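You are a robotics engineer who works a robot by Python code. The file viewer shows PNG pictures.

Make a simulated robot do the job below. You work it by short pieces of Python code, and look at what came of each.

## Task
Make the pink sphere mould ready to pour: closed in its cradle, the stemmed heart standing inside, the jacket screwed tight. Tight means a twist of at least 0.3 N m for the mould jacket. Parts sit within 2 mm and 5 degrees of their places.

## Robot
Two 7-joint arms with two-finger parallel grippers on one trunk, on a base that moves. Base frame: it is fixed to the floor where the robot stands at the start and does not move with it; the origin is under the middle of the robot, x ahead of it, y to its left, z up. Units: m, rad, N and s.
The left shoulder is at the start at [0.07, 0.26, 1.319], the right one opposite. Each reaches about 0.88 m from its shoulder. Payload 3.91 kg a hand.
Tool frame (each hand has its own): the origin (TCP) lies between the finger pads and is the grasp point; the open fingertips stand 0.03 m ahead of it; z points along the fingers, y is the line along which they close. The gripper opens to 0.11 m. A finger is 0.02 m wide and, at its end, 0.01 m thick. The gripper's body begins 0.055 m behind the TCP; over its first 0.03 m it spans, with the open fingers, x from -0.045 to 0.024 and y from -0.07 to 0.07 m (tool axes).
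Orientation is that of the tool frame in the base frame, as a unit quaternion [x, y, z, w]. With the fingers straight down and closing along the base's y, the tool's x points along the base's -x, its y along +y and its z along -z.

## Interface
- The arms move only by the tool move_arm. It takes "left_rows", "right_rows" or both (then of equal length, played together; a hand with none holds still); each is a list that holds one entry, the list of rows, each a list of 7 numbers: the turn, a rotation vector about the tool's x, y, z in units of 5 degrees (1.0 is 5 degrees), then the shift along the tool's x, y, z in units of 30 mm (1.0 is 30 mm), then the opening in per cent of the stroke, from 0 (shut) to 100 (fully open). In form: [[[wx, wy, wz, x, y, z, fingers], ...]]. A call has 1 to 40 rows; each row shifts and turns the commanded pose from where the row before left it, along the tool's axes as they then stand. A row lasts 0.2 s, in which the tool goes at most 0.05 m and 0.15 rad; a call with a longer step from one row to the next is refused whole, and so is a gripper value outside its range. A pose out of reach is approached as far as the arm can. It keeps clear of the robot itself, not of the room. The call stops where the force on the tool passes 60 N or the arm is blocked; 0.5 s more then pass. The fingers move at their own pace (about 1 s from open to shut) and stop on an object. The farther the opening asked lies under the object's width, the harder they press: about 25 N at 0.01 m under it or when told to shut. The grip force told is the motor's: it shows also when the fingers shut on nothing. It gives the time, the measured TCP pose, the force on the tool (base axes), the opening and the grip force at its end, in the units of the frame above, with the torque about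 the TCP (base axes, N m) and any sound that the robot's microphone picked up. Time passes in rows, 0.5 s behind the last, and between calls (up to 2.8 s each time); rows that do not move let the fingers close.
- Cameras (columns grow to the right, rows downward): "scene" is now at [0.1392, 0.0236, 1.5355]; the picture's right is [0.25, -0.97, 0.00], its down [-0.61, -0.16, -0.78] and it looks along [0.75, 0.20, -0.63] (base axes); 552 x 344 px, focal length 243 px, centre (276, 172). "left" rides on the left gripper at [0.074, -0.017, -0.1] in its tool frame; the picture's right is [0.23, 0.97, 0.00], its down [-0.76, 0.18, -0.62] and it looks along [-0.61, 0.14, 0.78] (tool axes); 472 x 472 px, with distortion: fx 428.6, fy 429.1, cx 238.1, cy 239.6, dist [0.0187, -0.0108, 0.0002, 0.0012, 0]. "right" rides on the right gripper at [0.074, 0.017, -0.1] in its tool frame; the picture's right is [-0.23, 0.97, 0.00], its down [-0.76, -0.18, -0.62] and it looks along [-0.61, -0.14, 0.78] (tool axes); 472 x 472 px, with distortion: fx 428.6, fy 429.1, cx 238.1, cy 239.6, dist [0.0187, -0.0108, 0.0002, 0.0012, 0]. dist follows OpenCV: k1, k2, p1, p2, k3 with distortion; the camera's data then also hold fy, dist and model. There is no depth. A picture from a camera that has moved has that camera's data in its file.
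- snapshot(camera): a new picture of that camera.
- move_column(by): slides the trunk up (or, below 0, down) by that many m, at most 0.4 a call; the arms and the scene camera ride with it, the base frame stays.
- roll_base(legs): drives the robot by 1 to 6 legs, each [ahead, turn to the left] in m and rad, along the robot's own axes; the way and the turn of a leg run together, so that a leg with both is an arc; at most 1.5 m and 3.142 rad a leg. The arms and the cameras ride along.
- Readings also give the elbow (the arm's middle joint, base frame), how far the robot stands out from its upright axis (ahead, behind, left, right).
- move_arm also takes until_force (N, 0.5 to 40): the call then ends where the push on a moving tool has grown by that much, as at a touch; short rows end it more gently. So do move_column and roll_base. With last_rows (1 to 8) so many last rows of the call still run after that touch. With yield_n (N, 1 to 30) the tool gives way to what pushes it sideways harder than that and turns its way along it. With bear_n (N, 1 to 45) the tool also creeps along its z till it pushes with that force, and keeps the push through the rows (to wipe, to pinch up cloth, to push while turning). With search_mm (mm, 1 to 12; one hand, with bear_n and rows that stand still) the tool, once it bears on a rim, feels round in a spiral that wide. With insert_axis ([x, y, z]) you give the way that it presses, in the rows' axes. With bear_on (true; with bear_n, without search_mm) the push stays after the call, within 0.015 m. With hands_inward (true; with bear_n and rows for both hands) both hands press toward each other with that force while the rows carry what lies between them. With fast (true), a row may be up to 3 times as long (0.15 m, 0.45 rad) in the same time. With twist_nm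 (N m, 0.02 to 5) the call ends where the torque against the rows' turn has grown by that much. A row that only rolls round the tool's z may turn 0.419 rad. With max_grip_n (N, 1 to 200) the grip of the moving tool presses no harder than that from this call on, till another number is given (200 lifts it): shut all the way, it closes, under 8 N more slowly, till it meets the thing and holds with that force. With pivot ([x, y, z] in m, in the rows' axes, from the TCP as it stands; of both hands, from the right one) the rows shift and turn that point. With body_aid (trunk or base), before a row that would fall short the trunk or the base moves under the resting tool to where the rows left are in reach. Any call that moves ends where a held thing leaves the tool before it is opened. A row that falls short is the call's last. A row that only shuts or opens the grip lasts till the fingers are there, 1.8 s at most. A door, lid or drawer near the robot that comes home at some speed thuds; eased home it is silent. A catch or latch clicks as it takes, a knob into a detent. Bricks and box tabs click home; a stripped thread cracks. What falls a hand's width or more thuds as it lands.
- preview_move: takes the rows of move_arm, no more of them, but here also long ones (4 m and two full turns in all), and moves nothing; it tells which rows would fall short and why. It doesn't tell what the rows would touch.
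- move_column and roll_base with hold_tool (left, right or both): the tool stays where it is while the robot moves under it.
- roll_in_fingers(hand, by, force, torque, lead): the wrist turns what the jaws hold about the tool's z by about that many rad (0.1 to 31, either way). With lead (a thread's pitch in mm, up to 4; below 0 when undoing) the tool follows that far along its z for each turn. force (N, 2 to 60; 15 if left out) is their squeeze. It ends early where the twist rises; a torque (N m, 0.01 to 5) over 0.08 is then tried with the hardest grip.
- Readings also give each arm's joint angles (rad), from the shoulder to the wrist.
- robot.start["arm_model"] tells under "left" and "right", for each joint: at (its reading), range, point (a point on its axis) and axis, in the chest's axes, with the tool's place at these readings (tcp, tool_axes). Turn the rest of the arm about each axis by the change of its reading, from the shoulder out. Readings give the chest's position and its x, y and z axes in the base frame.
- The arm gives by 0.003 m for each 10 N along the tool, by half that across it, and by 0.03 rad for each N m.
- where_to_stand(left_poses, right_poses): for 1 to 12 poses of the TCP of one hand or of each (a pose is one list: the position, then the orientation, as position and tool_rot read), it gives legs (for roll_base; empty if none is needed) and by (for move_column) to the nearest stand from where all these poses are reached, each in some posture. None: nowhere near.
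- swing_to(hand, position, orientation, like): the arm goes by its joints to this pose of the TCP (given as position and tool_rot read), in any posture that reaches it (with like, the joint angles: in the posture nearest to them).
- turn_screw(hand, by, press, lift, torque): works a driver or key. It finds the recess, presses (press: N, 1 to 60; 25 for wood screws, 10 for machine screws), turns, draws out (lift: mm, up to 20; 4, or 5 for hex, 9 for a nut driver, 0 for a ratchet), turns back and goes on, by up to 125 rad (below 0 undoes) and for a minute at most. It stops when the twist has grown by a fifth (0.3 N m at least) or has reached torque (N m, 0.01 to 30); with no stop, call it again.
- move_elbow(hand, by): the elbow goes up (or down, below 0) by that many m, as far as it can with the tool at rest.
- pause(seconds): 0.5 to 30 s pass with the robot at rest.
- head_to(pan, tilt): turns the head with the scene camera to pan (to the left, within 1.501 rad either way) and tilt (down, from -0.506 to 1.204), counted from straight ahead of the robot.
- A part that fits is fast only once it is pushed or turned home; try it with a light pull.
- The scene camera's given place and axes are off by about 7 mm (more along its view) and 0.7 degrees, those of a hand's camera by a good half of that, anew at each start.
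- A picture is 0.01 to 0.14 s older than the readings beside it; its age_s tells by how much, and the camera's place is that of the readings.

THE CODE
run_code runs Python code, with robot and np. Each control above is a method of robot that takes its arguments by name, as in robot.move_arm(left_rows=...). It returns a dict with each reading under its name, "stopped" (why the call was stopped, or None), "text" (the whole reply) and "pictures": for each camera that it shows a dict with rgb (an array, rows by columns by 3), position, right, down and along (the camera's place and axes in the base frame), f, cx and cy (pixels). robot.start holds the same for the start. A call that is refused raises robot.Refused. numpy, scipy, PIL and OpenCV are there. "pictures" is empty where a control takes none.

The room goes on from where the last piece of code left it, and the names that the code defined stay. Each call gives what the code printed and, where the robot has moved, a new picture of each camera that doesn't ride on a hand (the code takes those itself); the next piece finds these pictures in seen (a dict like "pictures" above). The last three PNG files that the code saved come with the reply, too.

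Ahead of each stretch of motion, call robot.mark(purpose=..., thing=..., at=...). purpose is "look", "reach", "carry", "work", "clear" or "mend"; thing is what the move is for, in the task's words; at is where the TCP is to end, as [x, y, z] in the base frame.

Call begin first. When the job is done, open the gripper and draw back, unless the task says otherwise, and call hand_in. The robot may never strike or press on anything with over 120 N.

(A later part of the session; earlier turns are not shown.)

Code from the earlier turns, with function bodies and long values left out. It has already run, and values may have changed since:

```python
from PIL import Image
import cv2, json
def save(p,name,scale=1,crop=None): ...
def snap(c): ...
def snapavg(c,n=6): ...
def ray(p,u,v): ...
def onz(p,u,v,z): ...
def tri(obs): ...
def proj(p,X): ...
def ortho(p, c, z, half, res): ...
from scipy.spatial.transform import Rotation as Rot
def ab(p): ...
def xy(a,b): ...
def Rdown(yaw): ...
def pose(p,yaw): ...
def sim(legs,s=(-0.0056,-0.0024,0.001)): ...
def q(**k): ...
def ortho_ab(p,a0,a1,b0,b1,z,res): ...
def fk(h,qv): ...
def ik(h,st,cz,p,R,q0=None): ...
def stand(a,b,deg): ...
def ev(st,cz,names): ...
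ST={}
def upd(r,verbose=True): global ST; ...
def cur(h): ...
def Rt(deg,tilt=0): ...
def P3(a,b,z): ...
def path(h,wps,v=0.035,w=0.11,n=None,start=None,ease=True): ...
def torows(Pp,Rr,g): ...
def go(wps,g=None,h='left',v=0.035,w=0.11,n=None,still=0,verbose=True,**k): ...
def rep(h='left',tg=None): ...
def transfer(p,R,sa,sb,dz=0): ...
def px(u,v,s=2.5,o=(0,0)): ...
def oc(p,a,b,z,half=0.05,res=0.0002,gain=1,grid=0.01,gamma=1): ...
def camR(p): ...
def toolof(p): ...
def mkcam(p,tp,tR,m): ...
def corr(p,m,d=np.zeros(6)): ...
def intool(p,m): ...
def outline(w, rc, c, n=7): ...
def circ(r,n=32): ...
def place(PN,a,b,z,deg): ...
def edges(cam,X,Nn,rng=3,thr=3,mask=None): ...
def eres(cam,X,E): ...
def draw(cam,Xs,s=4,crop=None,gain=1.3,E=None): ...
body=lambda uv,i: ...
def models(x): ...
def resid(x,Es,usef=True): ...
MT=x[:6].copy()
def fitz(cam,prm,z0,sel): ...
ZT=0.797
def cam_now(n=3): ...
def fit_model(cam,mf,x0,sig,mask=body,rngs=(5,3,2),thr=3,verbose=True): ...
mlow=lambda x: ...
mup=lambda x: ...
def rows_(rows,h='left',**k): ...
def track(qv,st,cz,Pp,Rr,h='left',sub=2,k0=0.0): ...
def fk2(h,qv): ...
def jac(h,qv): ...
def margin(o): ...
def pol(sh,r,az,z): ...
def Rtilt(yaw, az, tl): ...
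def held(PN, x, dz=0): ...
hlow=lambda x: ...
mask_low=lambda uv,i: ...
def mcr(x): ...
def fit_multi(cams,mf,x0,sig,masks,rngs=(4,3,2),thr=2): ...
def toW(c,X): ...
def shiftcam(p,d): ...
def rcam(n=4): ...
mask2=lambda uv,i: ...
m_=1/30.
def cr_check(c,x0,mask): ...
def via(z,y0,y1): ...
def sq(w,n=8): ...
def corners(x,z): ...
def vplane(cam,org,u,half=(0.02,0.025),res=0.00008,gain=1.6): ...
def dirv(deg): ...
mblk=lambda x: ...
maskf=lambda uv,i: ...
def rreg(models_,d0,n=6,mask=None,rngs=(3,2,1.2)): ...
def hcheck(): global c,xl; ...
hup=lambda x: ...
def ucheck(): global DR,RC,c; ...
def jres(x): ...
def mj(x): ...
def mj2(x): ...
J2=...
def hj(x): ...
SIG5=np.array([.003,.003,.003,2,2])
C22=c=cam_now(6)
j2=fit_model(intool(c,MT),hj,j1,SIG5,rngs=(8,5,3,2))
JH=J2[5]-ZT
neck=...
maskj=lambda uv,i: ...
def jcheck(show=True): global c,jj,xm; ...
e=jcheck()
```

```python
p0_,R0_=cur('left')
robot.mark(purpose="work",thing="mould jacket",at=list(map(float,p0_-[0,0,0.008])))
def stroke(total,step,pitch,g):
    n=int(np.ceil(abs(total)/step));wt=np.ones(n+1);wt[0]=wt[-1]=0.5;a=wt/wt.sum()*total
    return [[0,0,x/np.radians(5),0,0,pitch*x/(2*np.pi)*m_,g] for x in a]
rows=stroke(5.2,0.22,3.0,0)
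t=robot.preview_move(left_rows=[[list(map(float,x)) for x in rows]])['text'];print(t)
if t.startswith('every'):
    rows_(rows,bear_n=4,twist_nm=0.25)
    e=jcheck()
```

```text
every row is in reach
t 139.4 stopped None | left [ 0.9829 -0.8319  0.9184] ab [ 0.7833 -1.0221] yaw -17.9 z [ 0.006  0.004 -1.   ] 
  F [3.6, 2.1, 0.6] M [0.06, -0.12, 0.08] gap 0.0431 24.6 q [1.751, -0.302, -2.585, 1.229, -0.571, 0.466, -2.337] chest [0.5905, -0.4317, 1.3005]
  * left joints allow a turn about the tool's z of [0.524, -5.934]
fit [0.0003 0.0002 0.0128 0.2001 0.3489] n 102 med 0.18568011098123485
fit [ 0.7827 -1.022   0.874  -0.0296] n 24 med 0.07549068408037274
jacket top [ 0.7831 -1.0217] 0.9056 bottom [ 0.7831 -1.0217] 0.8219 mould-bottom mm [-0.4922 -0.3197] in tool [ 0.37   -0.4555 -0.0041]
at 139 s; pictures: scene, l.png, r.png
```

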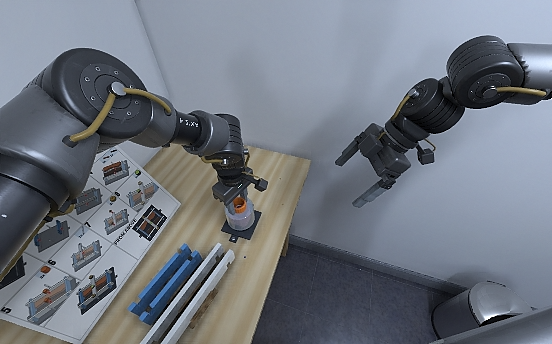

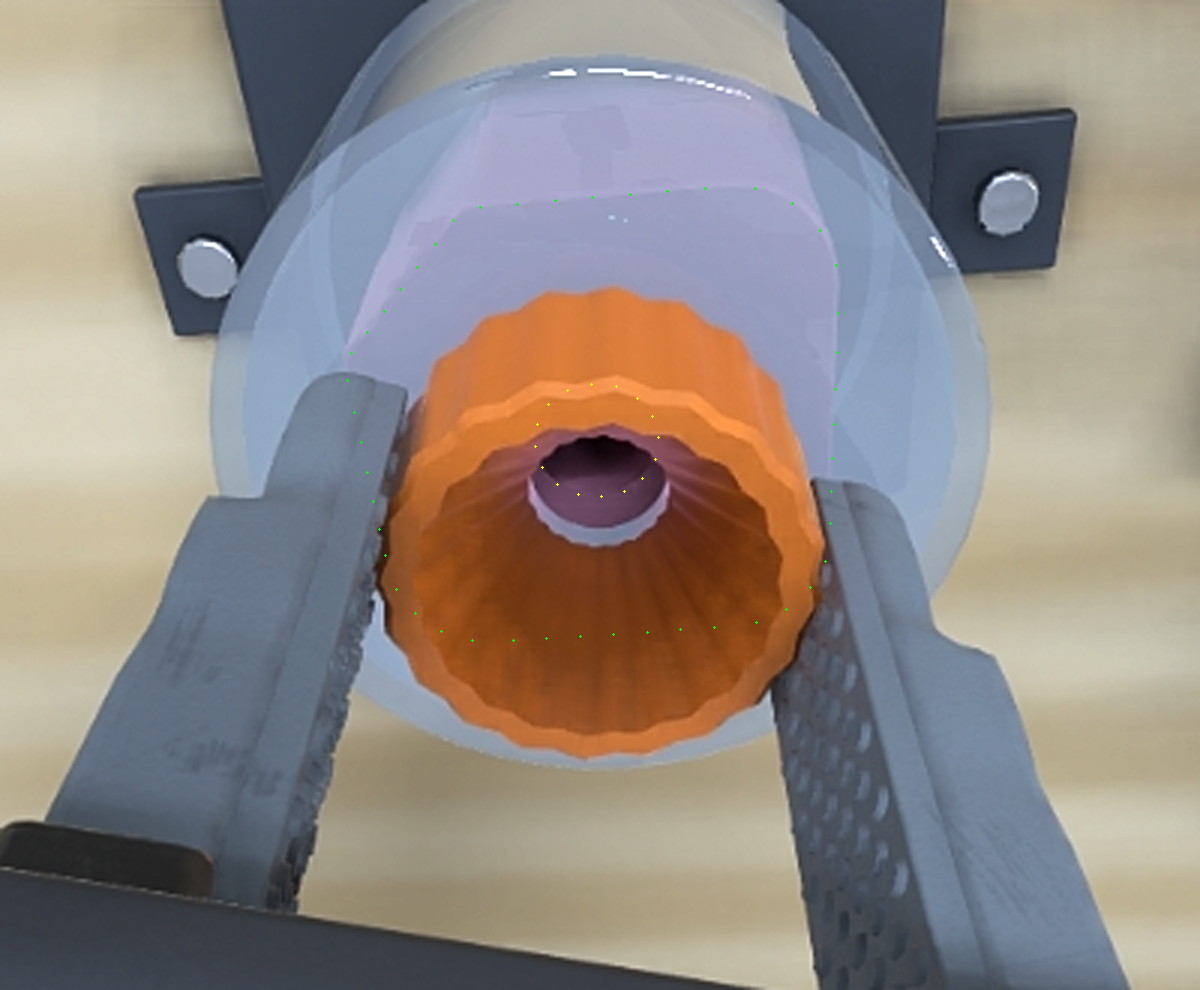

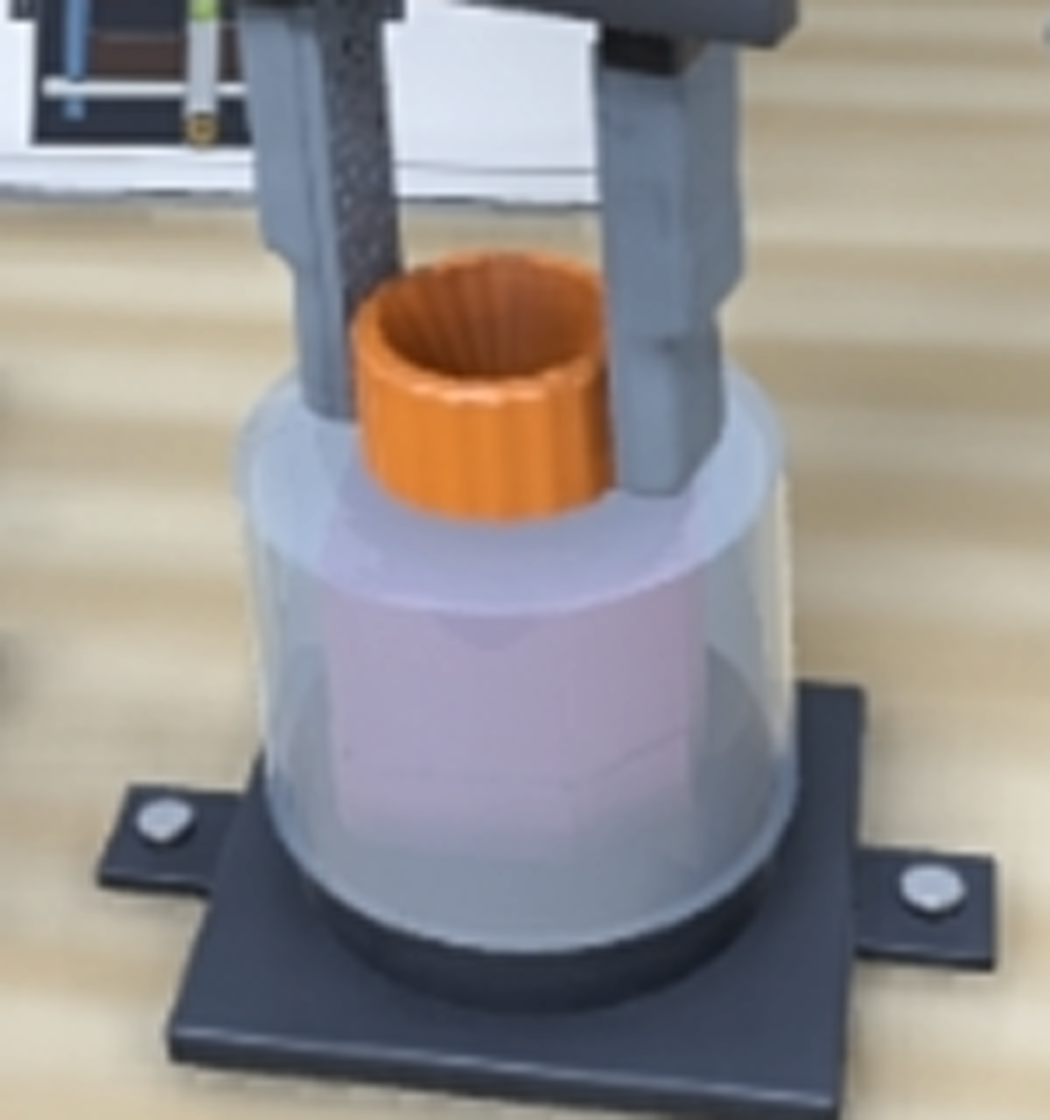

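```python
def back(total):
    rows=[[0,0,0,0,0,0,54]]+stroke(-total,0.38,0,54)
    rows_(rows)
    global c,jj
    c=cam_now(4);jj=fit_model(intool(c,MT),hj,j2,SIG5,rngs=(10,6,4,3,2))
    Image.fromarray(draw(intool(c,MT),[q_[0] for q_ in hj(jj)],2.5,(40,0,440,330),1.5)).save('l.png')
back(5.34)
```

```text
t 143.9 stopped None | left [ 0.9797 -0.8322  0.9166] ab [ 0.7801 -1.0217] yaw -71.6 z [ 0.005  0.001 -1.   ] 
  F [0.0, 0.0, 0.8] M [0.02, 0.03, 0.0] gap 0.0593 0.1 q [1.464, -0.138, -1.883, 1.019, -1.265, 0.059, 2.501] chest [0.59, -0.4317, 1.3008]
  * left joints allow a turn about the tool's z of [5.934, -0.524]
fit [-0.0018  0.0015  0.0119  0.5933  0.2823] n 96 med 0.2704515575809727
at 144 s; pictures: scene, l.png
```

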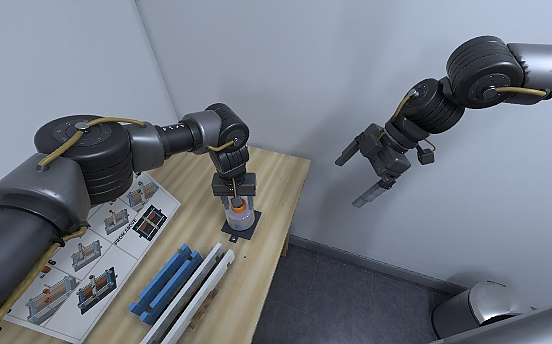

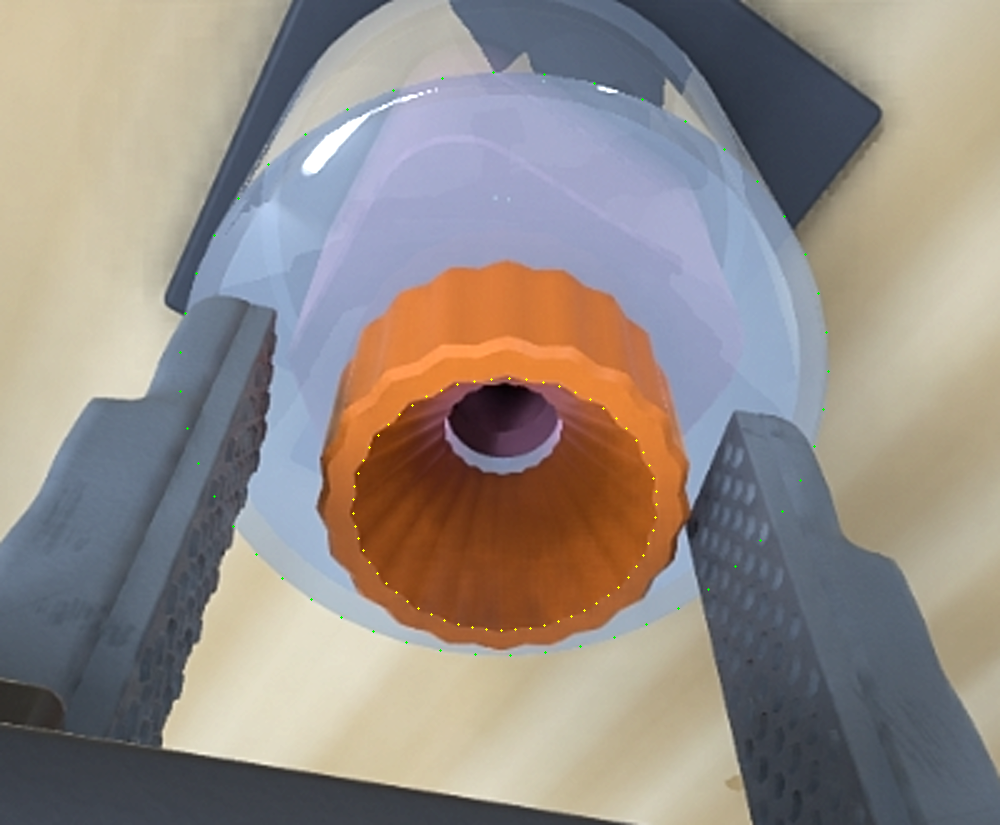

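```python
def regrip():
    global c,jj
    rows_([[0,0,0,0.85*jj[0]/.03,0.85*jj[1]/.03,(jj[2]-0.0125)/.03,50],[0,0,0,0,0,0,0]])
    c=cam_now(4);jj=fit_model(intool(c,MT),hj,j2,SIG5,rngs=(10,6,4,3,2))
regrip()
if np.linalg.norm(jj[:2])<0.0012 and np.linalg.norm(ST['left_ft_force'])<10:
    rows_(stroke(5.0,0.2,3.0,0),twist_nm=0.22)
e=jcheck()
```

```text
t 145.4 stopped None | left [ 0.981  -0.833   0.9172] ab [ 0.7812 -1.0227] yaw -71.6 z [ 0.004  0.002 -1.   ] 
  F [0.0, 0.9, -0.1] M [0.01, 0.0, 0.02] gap 0.0436 24.7 q [1.464, -0.138, -1.883, 1.011, -1.265, 0.065, 2.494] chest [0.5901, -0.4319, 1.3007]
  * left joints allow a turn about the tool's z of [5.934, -0.524]
fit [-0.0004  0.0003  0.0119  0.5571  0.2182] n 96 med 0.2940914764644086
t 151.1 stopped None | left [ 0.9827 -0.8317  0.9151] ab [ 0.7831 -1.0218] yaw 1.6 z [ 0.004  0.002 -1.   ] 
  F [-1.8, 6.5, 0.0] M [-0.08, -0.02, 0.07] gap 0.0436 24.7 q [1.578, -0.176, -2.157, 1.105, -1.042, 0.257, -2.339] chest [0.5904, -0.4312, 1.3001]
  * left joints allow a turn about the tool's z of [0.873, -5.585]
fit [-0.0005  0.0001  0.0118 -0.0402  0.5591] n 101 med 0.33387895366558157
fit [ 0.7831 -1.0222  0.874   0.186 ] n 23 med 0.19299806262535382
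jacket top [ 0.7837 -1.0217] 0.9033 bottom [ 0.7832 -1.0215] 0.8196 mould-bottom mm [-0.1045 -0.656 ] in tool [ 0.1228 -0.6528 -0.0015]
at 151 s; pictures: scene, l.png, r.png
```

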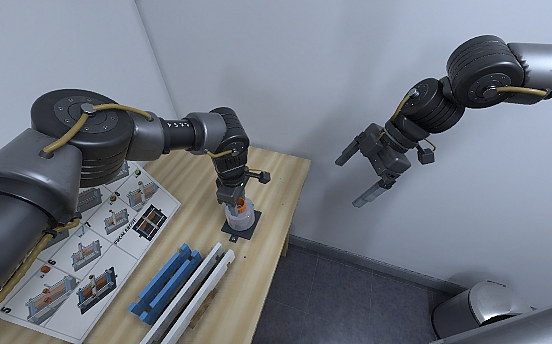

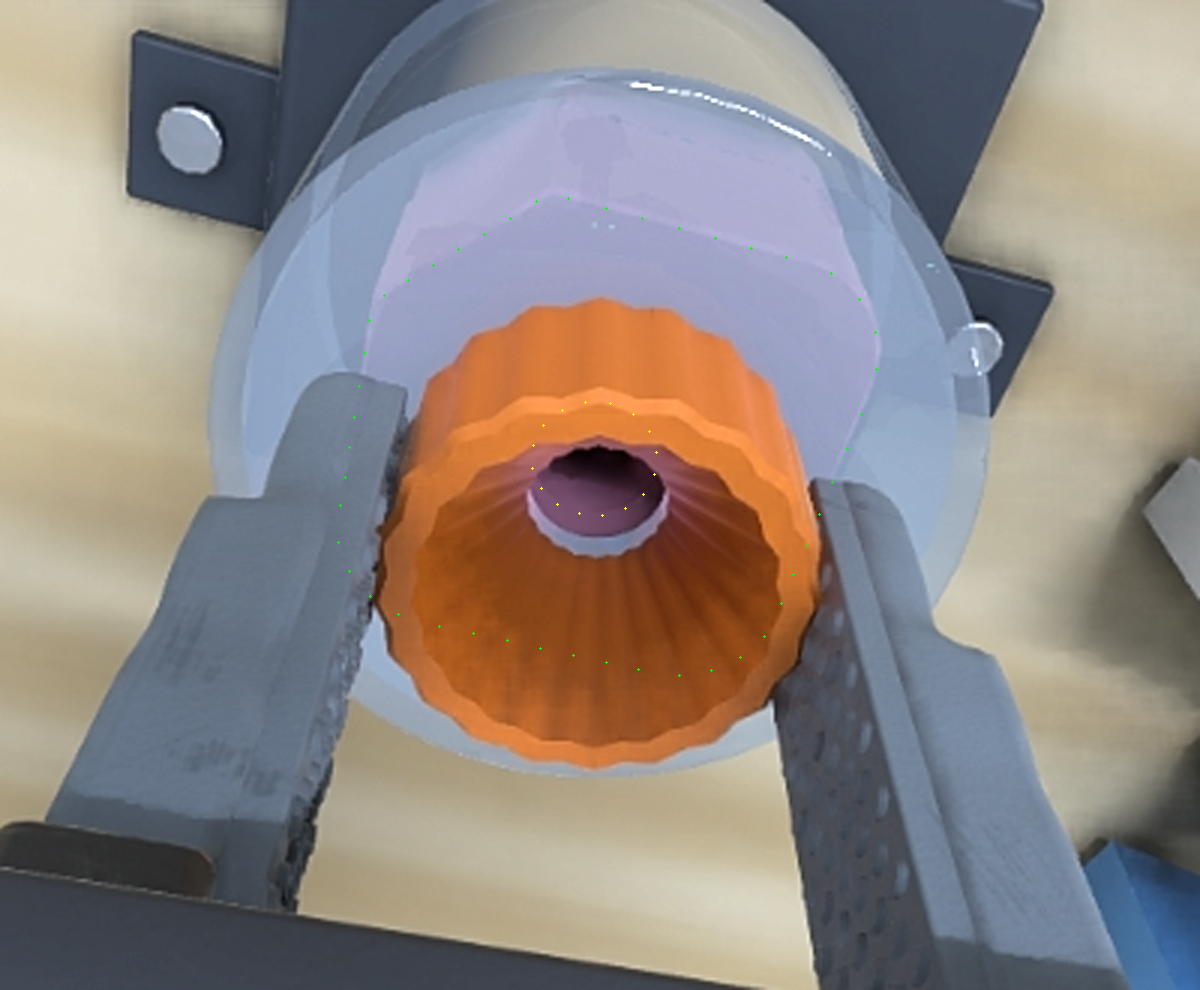

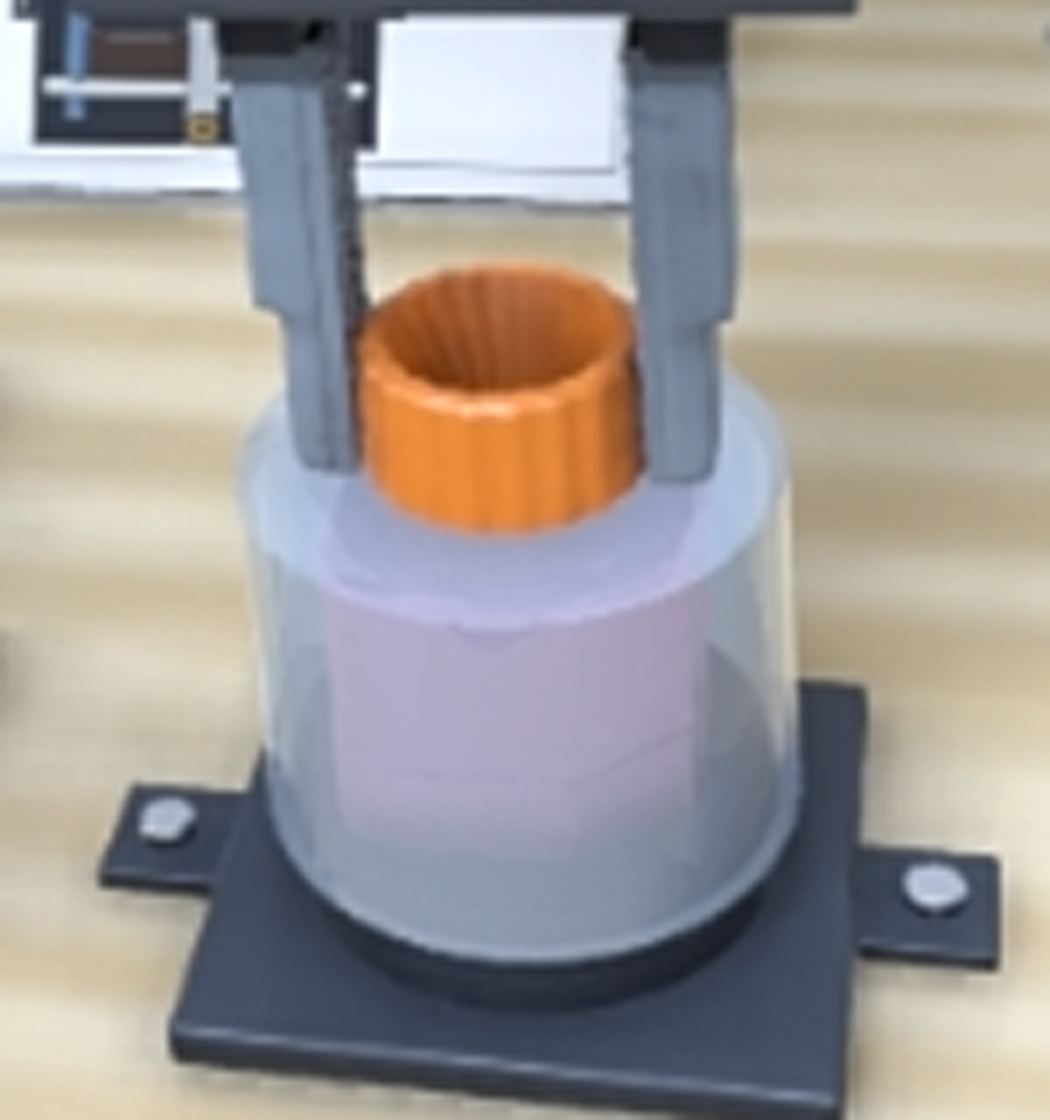

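```python
back(5.15)
regrip()
if np.linalg.norm(jj[:2])<0.0013 and np.linalg.norm(ST['left_ft_force'])<10:
    rows_(stroke(5.1,0.135,3.0,0),twist_nm=0.22)
e=jcheck()
```

```text
t 156.2 stopped None | left [ 0.9819 -0.8332  0.9162] ab [ 0.782  -1.0231] yaw -63.2 z [ 0.002  0.004 -1.   ] 
  F [-0.6, 0.6, 0.2] M [-0.03, 0.02, -0.01] gap 0.0595 0.1 q [1.44, -0.133, -1.82, 0.986, -1.307, 0.016, 2.602] chest [0.5901, -0.4309, 1.2993]
  * left joints allow a turn about the tool's z of [6.109, -0.524]
fit [0.0002 0.0003 0.0132 0.2579 0.3133] n 105 med 0.3053552127647712
t 157.7 stopped None | left [ 0.9825 -0.8324  0.9146] ab [ 0.7828 -1.0225] yaw -63.3 z [ 0.  0. -1.] 
  F [-0.7, -0.4, 0.0] M [0.0, -0.06, 0.07] gap 0.0434 24.9 q [1.436, -0.133, -1.822, 0.981, -1.304, 0.017, 2.597] chest [0.5896, -0.431, 1.2993]
  * left joints allow a turn about the tool's z of [6.109, -0.524]
fit [0.0007 0.0002 0.0119 0.1926 0.3219] n 104 med 0.2805240922837168
t 165.8 stopped None | left [ 0.9831 -0.8313  0.9124] ab [ 0.7836 -1.0215] yaw 5.1 z [ 0.004  0.003 -1.   ] 
  F [0.6, 7.2, 2.2] M [-0.09, 0.05, 0.07] gap 0.0434 25.1 q [1.604, -0.182, -2.196, 1.124, -1.005, 0.286, -2.25] chest [0.5901, -0.4292, 1.2936]
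  * left joints allow a turn about the tool's z of [1.047, -5.585]
fit [ 0.0006  0.0002  0.0119 -0.052   0.5971] n 101 med 0.3099582533483159
fit [ 0.7824 -1.0219  0.8742  0.1889] n 22 med 0.14463927600364984
jacket top [ 0.7831 -1.0213] 0.9005 bottom [ 0.7825 -1.0212] 0.8167 mould-bottom mm [-0.1726 -0.7447] in tool [ 0.238  -0.7265 -0.002 ]
at 166 s; pictures: scene, l.png, r.png
```

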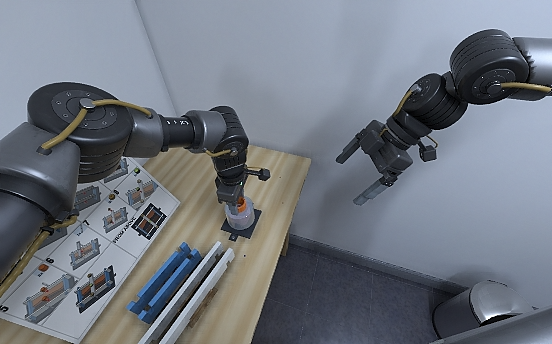

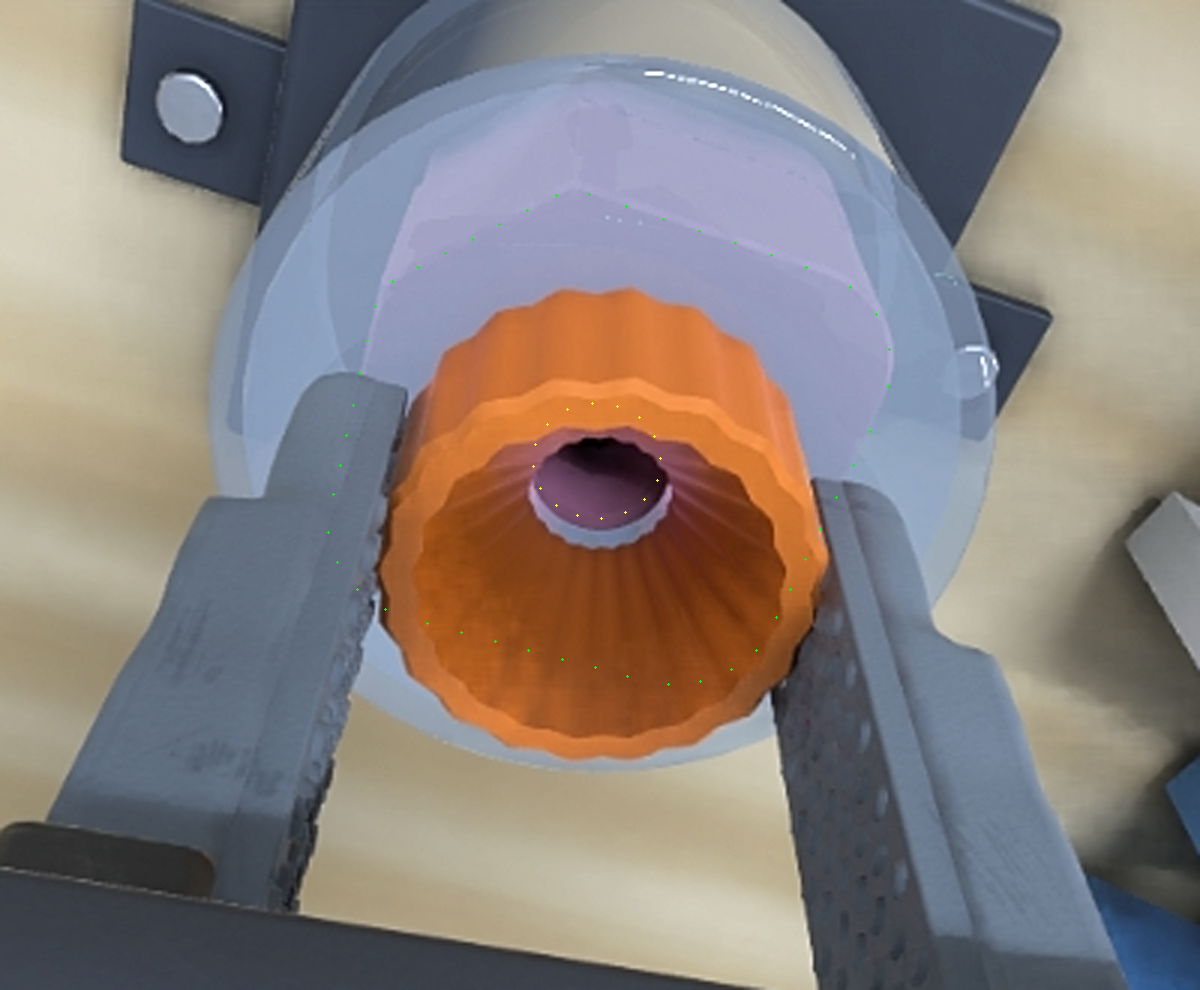

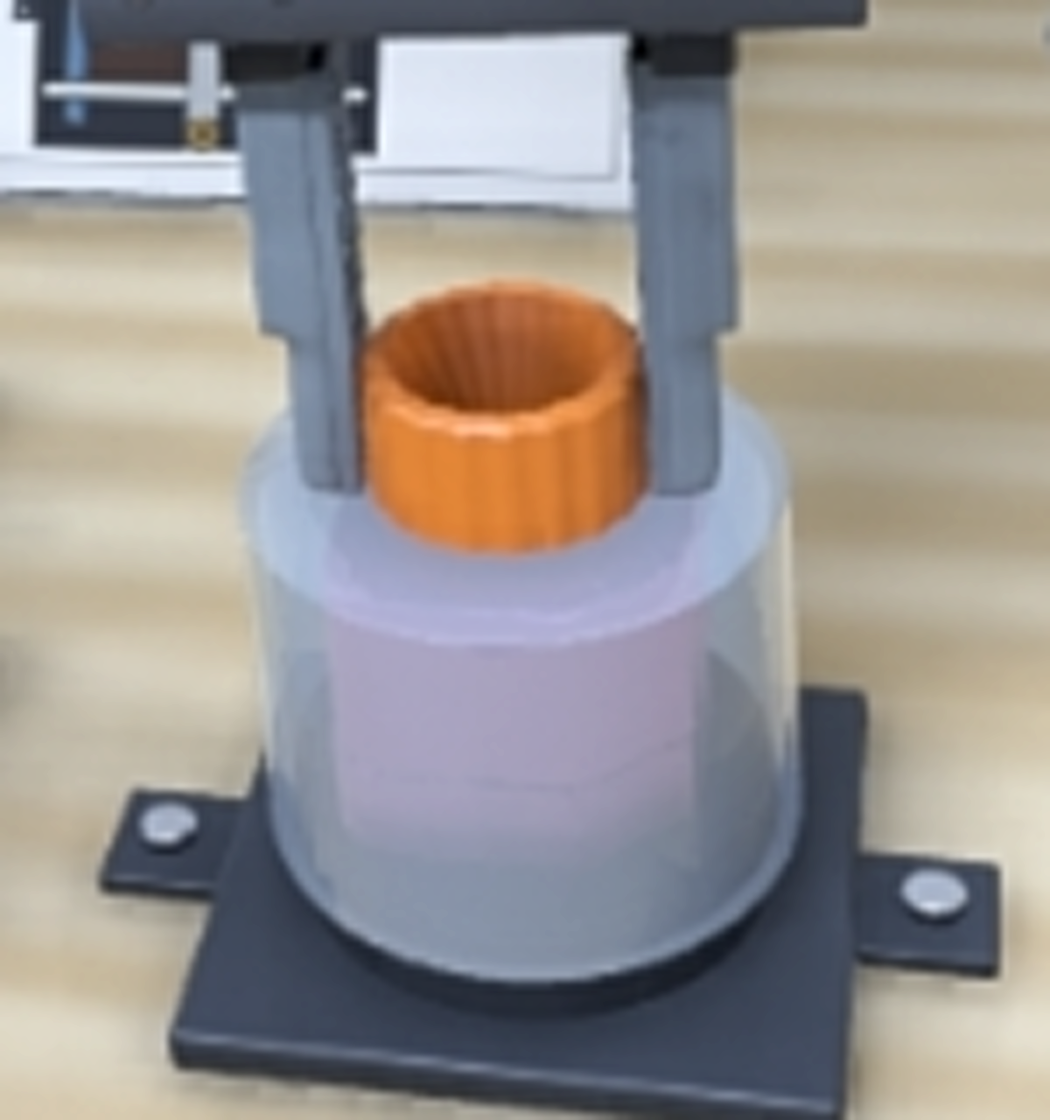

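```python
back(4.4)
regrip()
if np.linalg.norm(jj[:2])<0.0013 and np.linalg.norm(ST['left_ft_force'])<10:
    rows_(stroke(3.8,0.1,3.0,0),twist_nm=0.2)
e=jcheck();CJ0=c
```

```text
t 169.8 stopped None | left [ 0.984  -0.8336  0.9134] ab [ 0.784  -1.0239] yaw -103.1 z [ 0.  0. -1.] 
  F [0.4, 1.4, 4.8] M [0.03, 0.03, -0.04] gap 0.0592 0.0 q [1.485, -0.14, -1.911, 1.016, -1.244, 0.098, 1.955] chest [0.5899, -0.4311, 1.2941]
  * left joints allow a turn about the tool's z of [5.411, -1.222]
fit [ 0.0009 -0.0008  0.0074  1.9635  3.2232] n 63 med 0.595269462645059
t 171.4 stopped None | left [ 0.9802 -0.8326  0.9171] ab [ 0.7805 -1.0222] yaw -103.1 z [-0.001 -0.001 -1.   ] 
  F [-3.7, 1.7, 0.8] M [-0.13, 0.13, -0.04] gap 0.043 25.0 q [1.487, -0.133, -1.901, 1.037, -1.251, 0.091, 1.965] chest [0.5897, -0.4315, 1.2942]
  * left joints allow a turn about the tool's z of [5.411, -1.222]
fit [-0.0006  0.0001  0.0144 -0.0631  0.3614] n 102 med 0.30342227930038296
t 179.6 stopped None | left [ 0.9829 -0.8302  0.9138] ab [ 0.7837 -1.0204] yaw 39.4 z [ 0.005  0.003 -1.   ] 
  F [-2.3, 6.4, 0.0] M [-0.14, 0.01, 0.03] gap 0.043 25.4 q [1.607, -0.176, -2.182, 1.136, -1.016, 0.278, -1.649] chest [0.59, -0.4311, 1.2938]
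  * left joints allow a turn about the tool's z of [1.571, -4.887]
fit [-0.0006  0.0002  0.0144 -0.0828  0.4316] n 105 med 0.3042424625508922
fit [ 0.7805 -1.0214  0.8712 -9.0874] n 10 med 0.10081827698884788
jacket top [ 0.7841 -1.0198] 0.8994 bottom [ 0.784 -1.02 ] 0.8156 mould-bottom mm [-3.5282 -1.3609] in tool [ 3.59    1.1881 -0.0225]
at 180 s; pictures: scene, l.png, r.png
```

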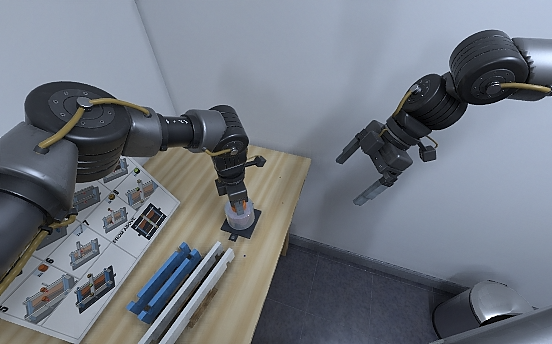

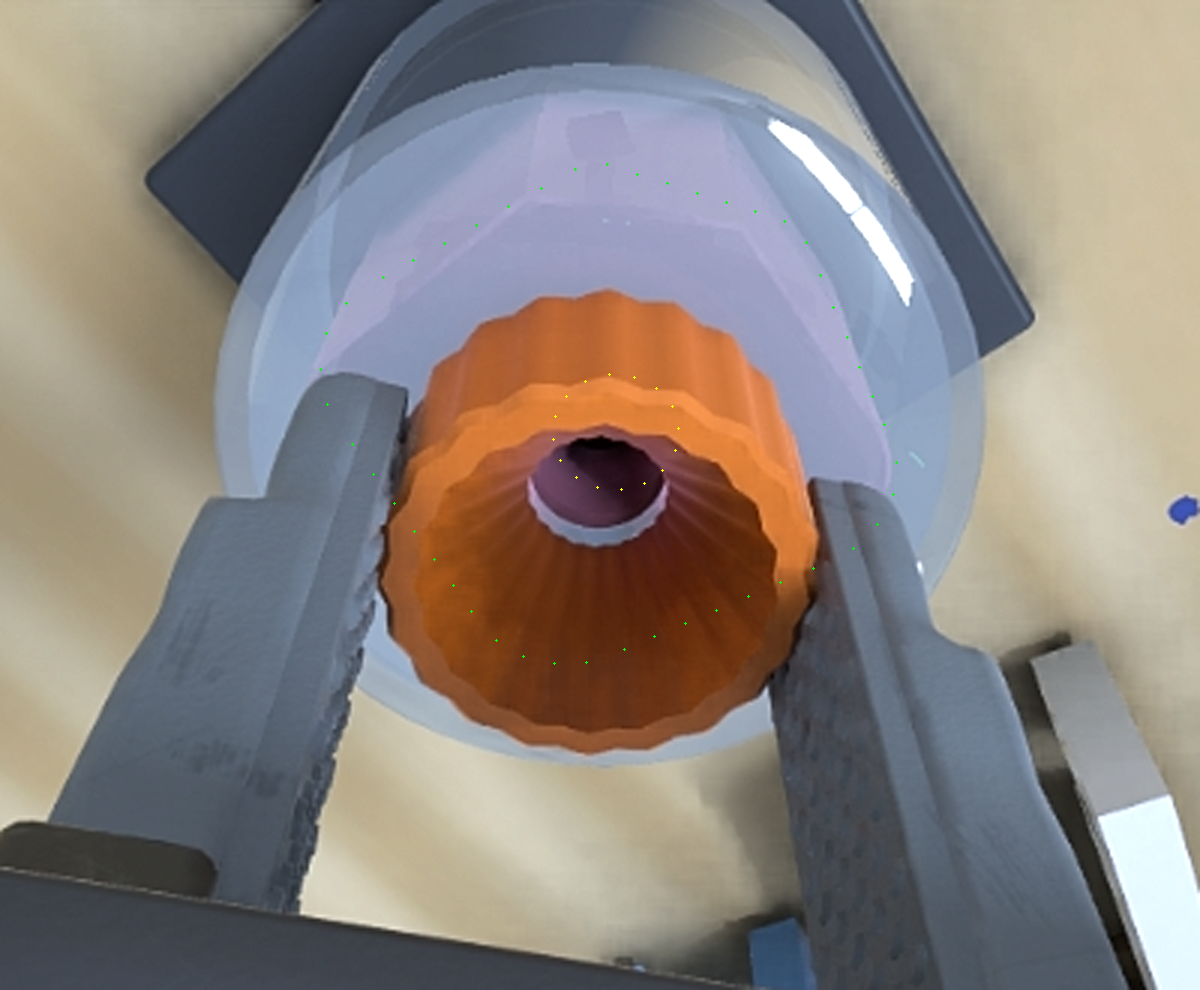

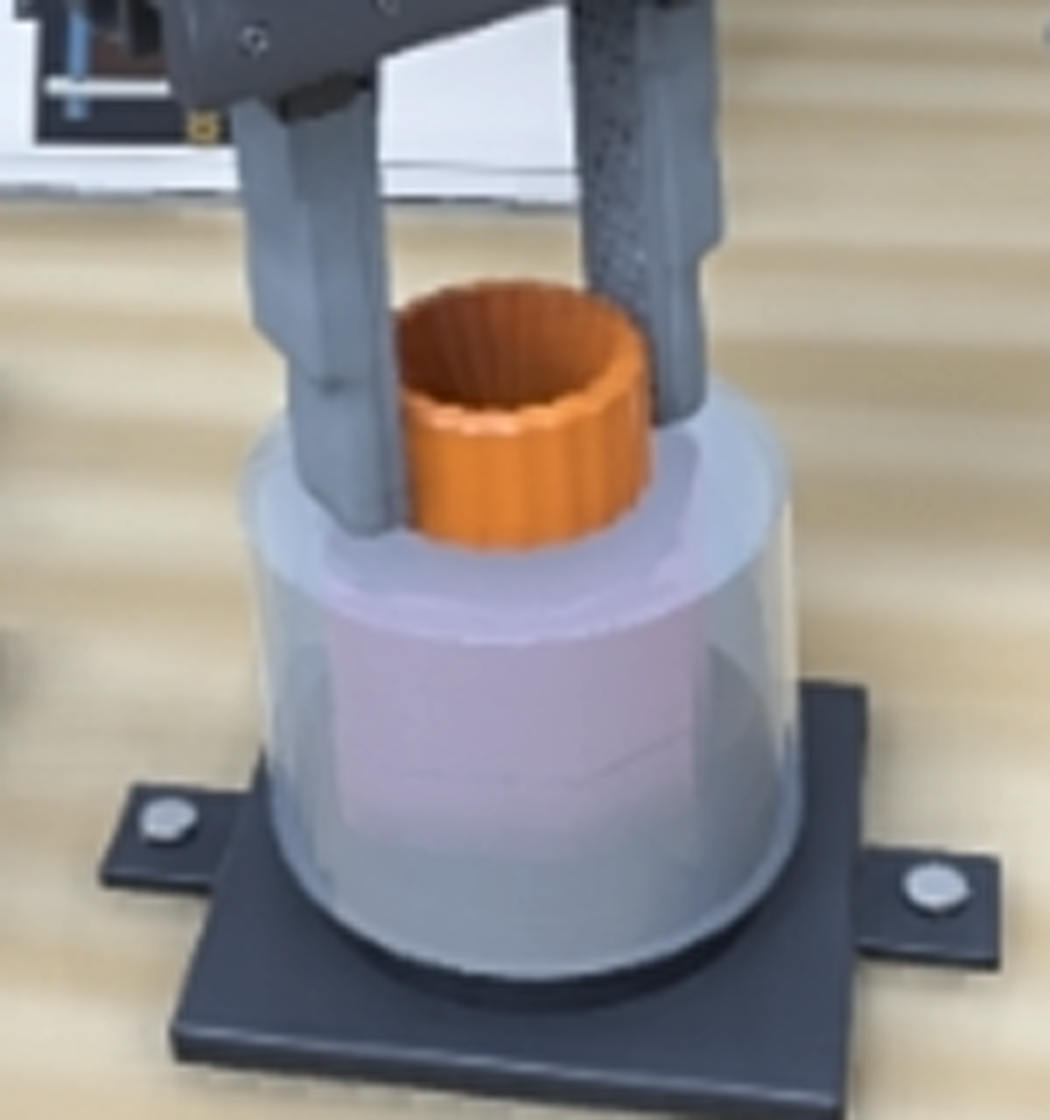

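```python
rows=stroke(1.25,0.08,3.0,0)
t=robot.preview_move(left_rows=[[list(map(float,x)) for x in rows]])['text'];print(t)
if t.startswith('every'): rows_(rows,twist_nm=0.2)
e=jcheck()
```

```text
every row is in reach
t 183.2 stopped None | left [ 0.9823 -0.8317  0.9131] ab [ 0.7828 -1.0217] yaw -32.2 z [ 0.004 -0.003 -1.   ] 
  F [-0.2, 3.2, 0.5] M [-0.09, -0.02, 0.07] gap 0.043 24.6 q [1.655, -0.202, -2.292, 1.173, -0.899, 0.335, -2.815] chest [0.5894, -0.4316, 1.2932]
  * left joints allow a turn about the tool's z of [0.349, -6.109]
fit [-0.0006  0.0002  0.0144 -0.1087  0.5258] n 104 med 0.2655237897404686
fit [ 0.7817 -1.0221  0.8772 -0.0444] n 23 med 0.053575680954422354
jacket top [ 0.7834 -1.022 ] 0.8987 bottom [ 0.7831 -1.0217] 0.815 mould-bottom mm [-1.3994 -0.3875] in tool [ 0.9774 -1.0738 -0.0028]
at 183 s; pictures: scene, l.png, r.png
```

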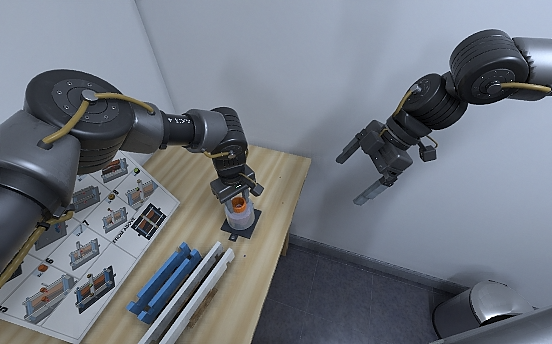

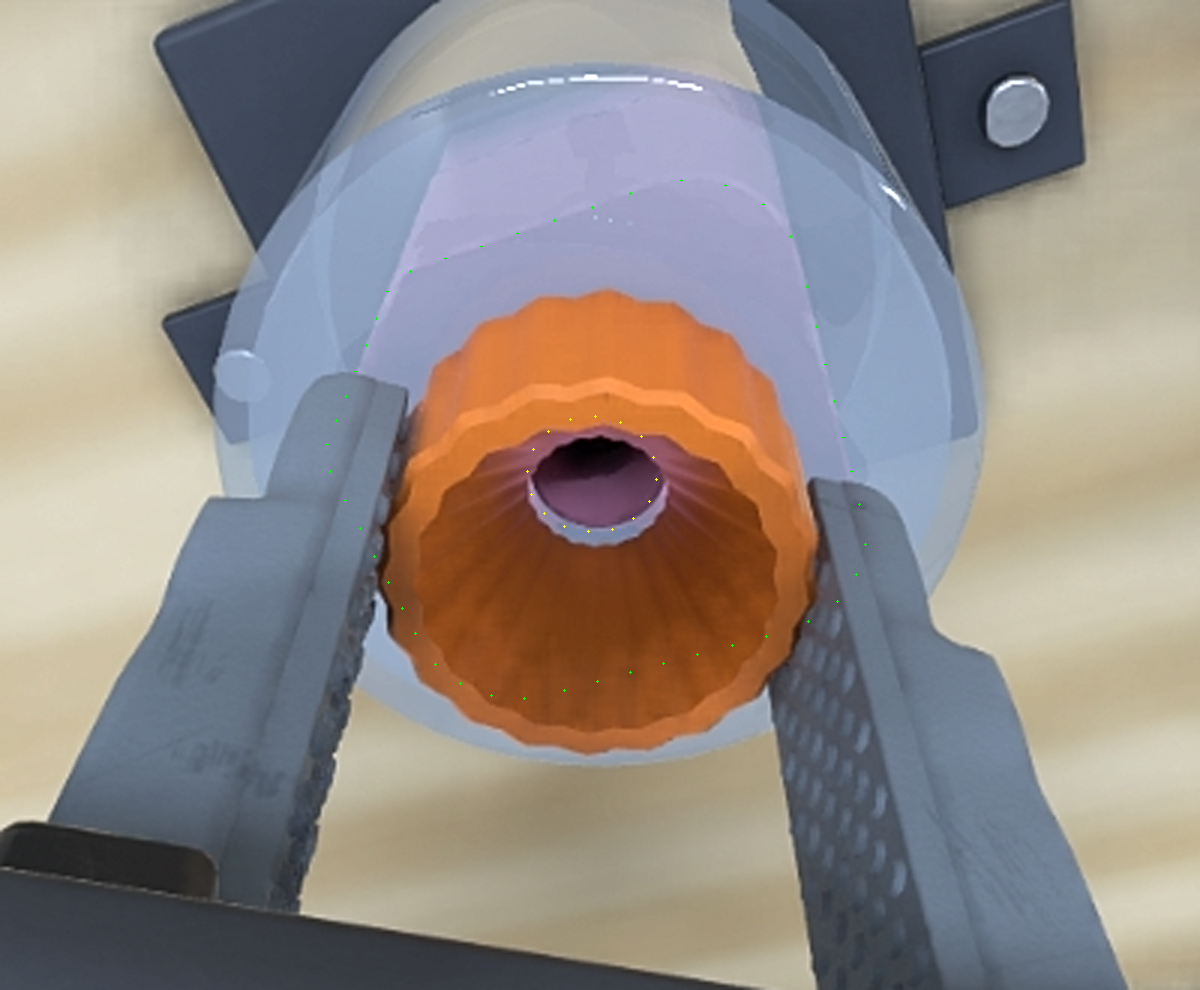

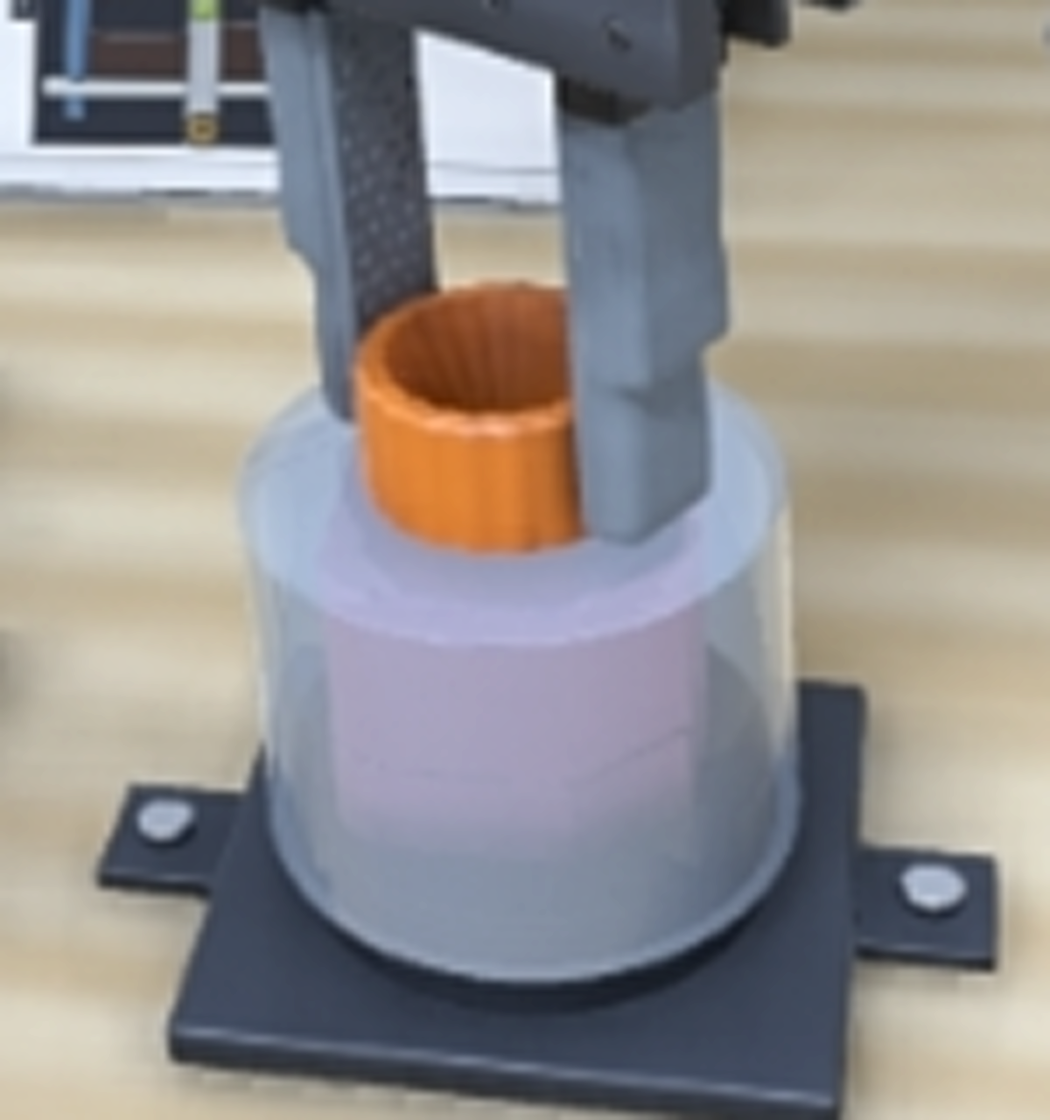

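```python
def back(total):
    global c,jj
    rows=[[0,0,0,0,0,0,54],[0,0,0,0,0,-2.5*m_,54]]+stroke(-total,0.38,0,54)
    rows_(rows)
    c=cam_now(4)
    g0=c['tR'].inv().apply(P3(0.7818,-1.0222,0.899)-c['tp'])
    jj=fit_model(intool(c,MT),hj,np.r_[g0,0,0],np.array([.003,.003,.003,.3,.3]),rngs=(10,6,4,3,2))
def regrip():
    global c,jj
    rows_([[0,0,0,0.85*jj[0]/.03,0.85*jj[1]/.03,(jj[2]-0.015)/.03,50],[0,0,0,0,0,0,0]])
    c=cam_now(4);jj=fit_model(intool(c,MT),hj,[0,0,0.015,0,0],SIG5,rngs=(10,6,4,3,2))
back(4.7)
regrip();CJ0=c
if np.linalg.norm(jj[:2])<0.0013 and np.linalg.norm(ST['left_ft_force'])<10:
    rows_(stroke(3.8,0.1,3.0,0),twist_nm=0.2)
e=jcheck();CJ1=c
```

```text
t 187.1 stopped None | left [ 0.9815 -0.8316  0.9177] ab [ 0.782  -1.0215] yaw -123.2 z [ 0.006  0.002 -1.   ] 
  F [-0.2, 0.2, 0.1] M [-0.01, 0.0, 0.02] gap 0.0587 0.1 q [1.492, -0.133, -1.906, 1.044, -1.253, 0.091, 1.62] chest [0.5892, -0.4321, 1.293]
  * left joints allow a turn about the tool's z of [5.061, -1.396]
fit [-0.0024 -0.0014  0.0189  0.3825  0.0438] n 100 med 0.29053112372680345
t 188.4 stopped None | left [ 0.979  -0.8338  0.9155] ab [ 0.7791 -1.0231] yaw -123.2 z [ 0.006  0.002 -1.   ] 
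  F [1.8, 1.6, 3.0] M [0.02, -0.03, -0.03] gap 0.0431 24.8 q [1.487, -0.141, -1.908, 1.031, -1.253, 0.089, 1.618] chest [0.5894, -0.4317, 1.293]
  * left joints allow a turn about the tool's z of [5.061, -1.396]
fit [-0.0005  0.0003  0.0164  0.4775  0.0506] n 103 med 0.3143961226130485
t 190.9 stopped stopped in row 11 (left hand): the torque grew by the amount asked; the commanded pose is now the measured one | left [ 0.9791 -0.8328  0.9135] ab [ 0.7794 -1.0221] yaw -171.2 z [ 0.004 -0.001 -1.   ] 
  F [-0.1, 1.0, 0.5] M [0.0, -0.05, -0.26] gap 0.0431 25.3 q [1.574, -0.159, -2.086, 1.121, -1.101, 0.215, 0.911] chest [0.589, -0.432, 1.292]
  * left joints allow a turn about the tool's z of [4.189, -2.269]
  * stopped in row 11 (left hand) the torque grew by the amount asked; the commanded pose is now the measured one
fit [-0.0005  0.0003  0.0163  0.4097 -0.0528] n 100 med 0.3685862128541388
fit [ 0.7807 -1.0217  0.8725 -0.4334] n 11 med 0.13254773482127352
jacket top [ 0.779  -1.0225] 0.8972 bottom [ 0.7792 -1.0221] 0.8134 mould-bottom mm [1.4566 0.369 ] in tool [ 1.496  -0.1418  0.005 ]
at 191 s; pictures: scene, l.png, r.png
```

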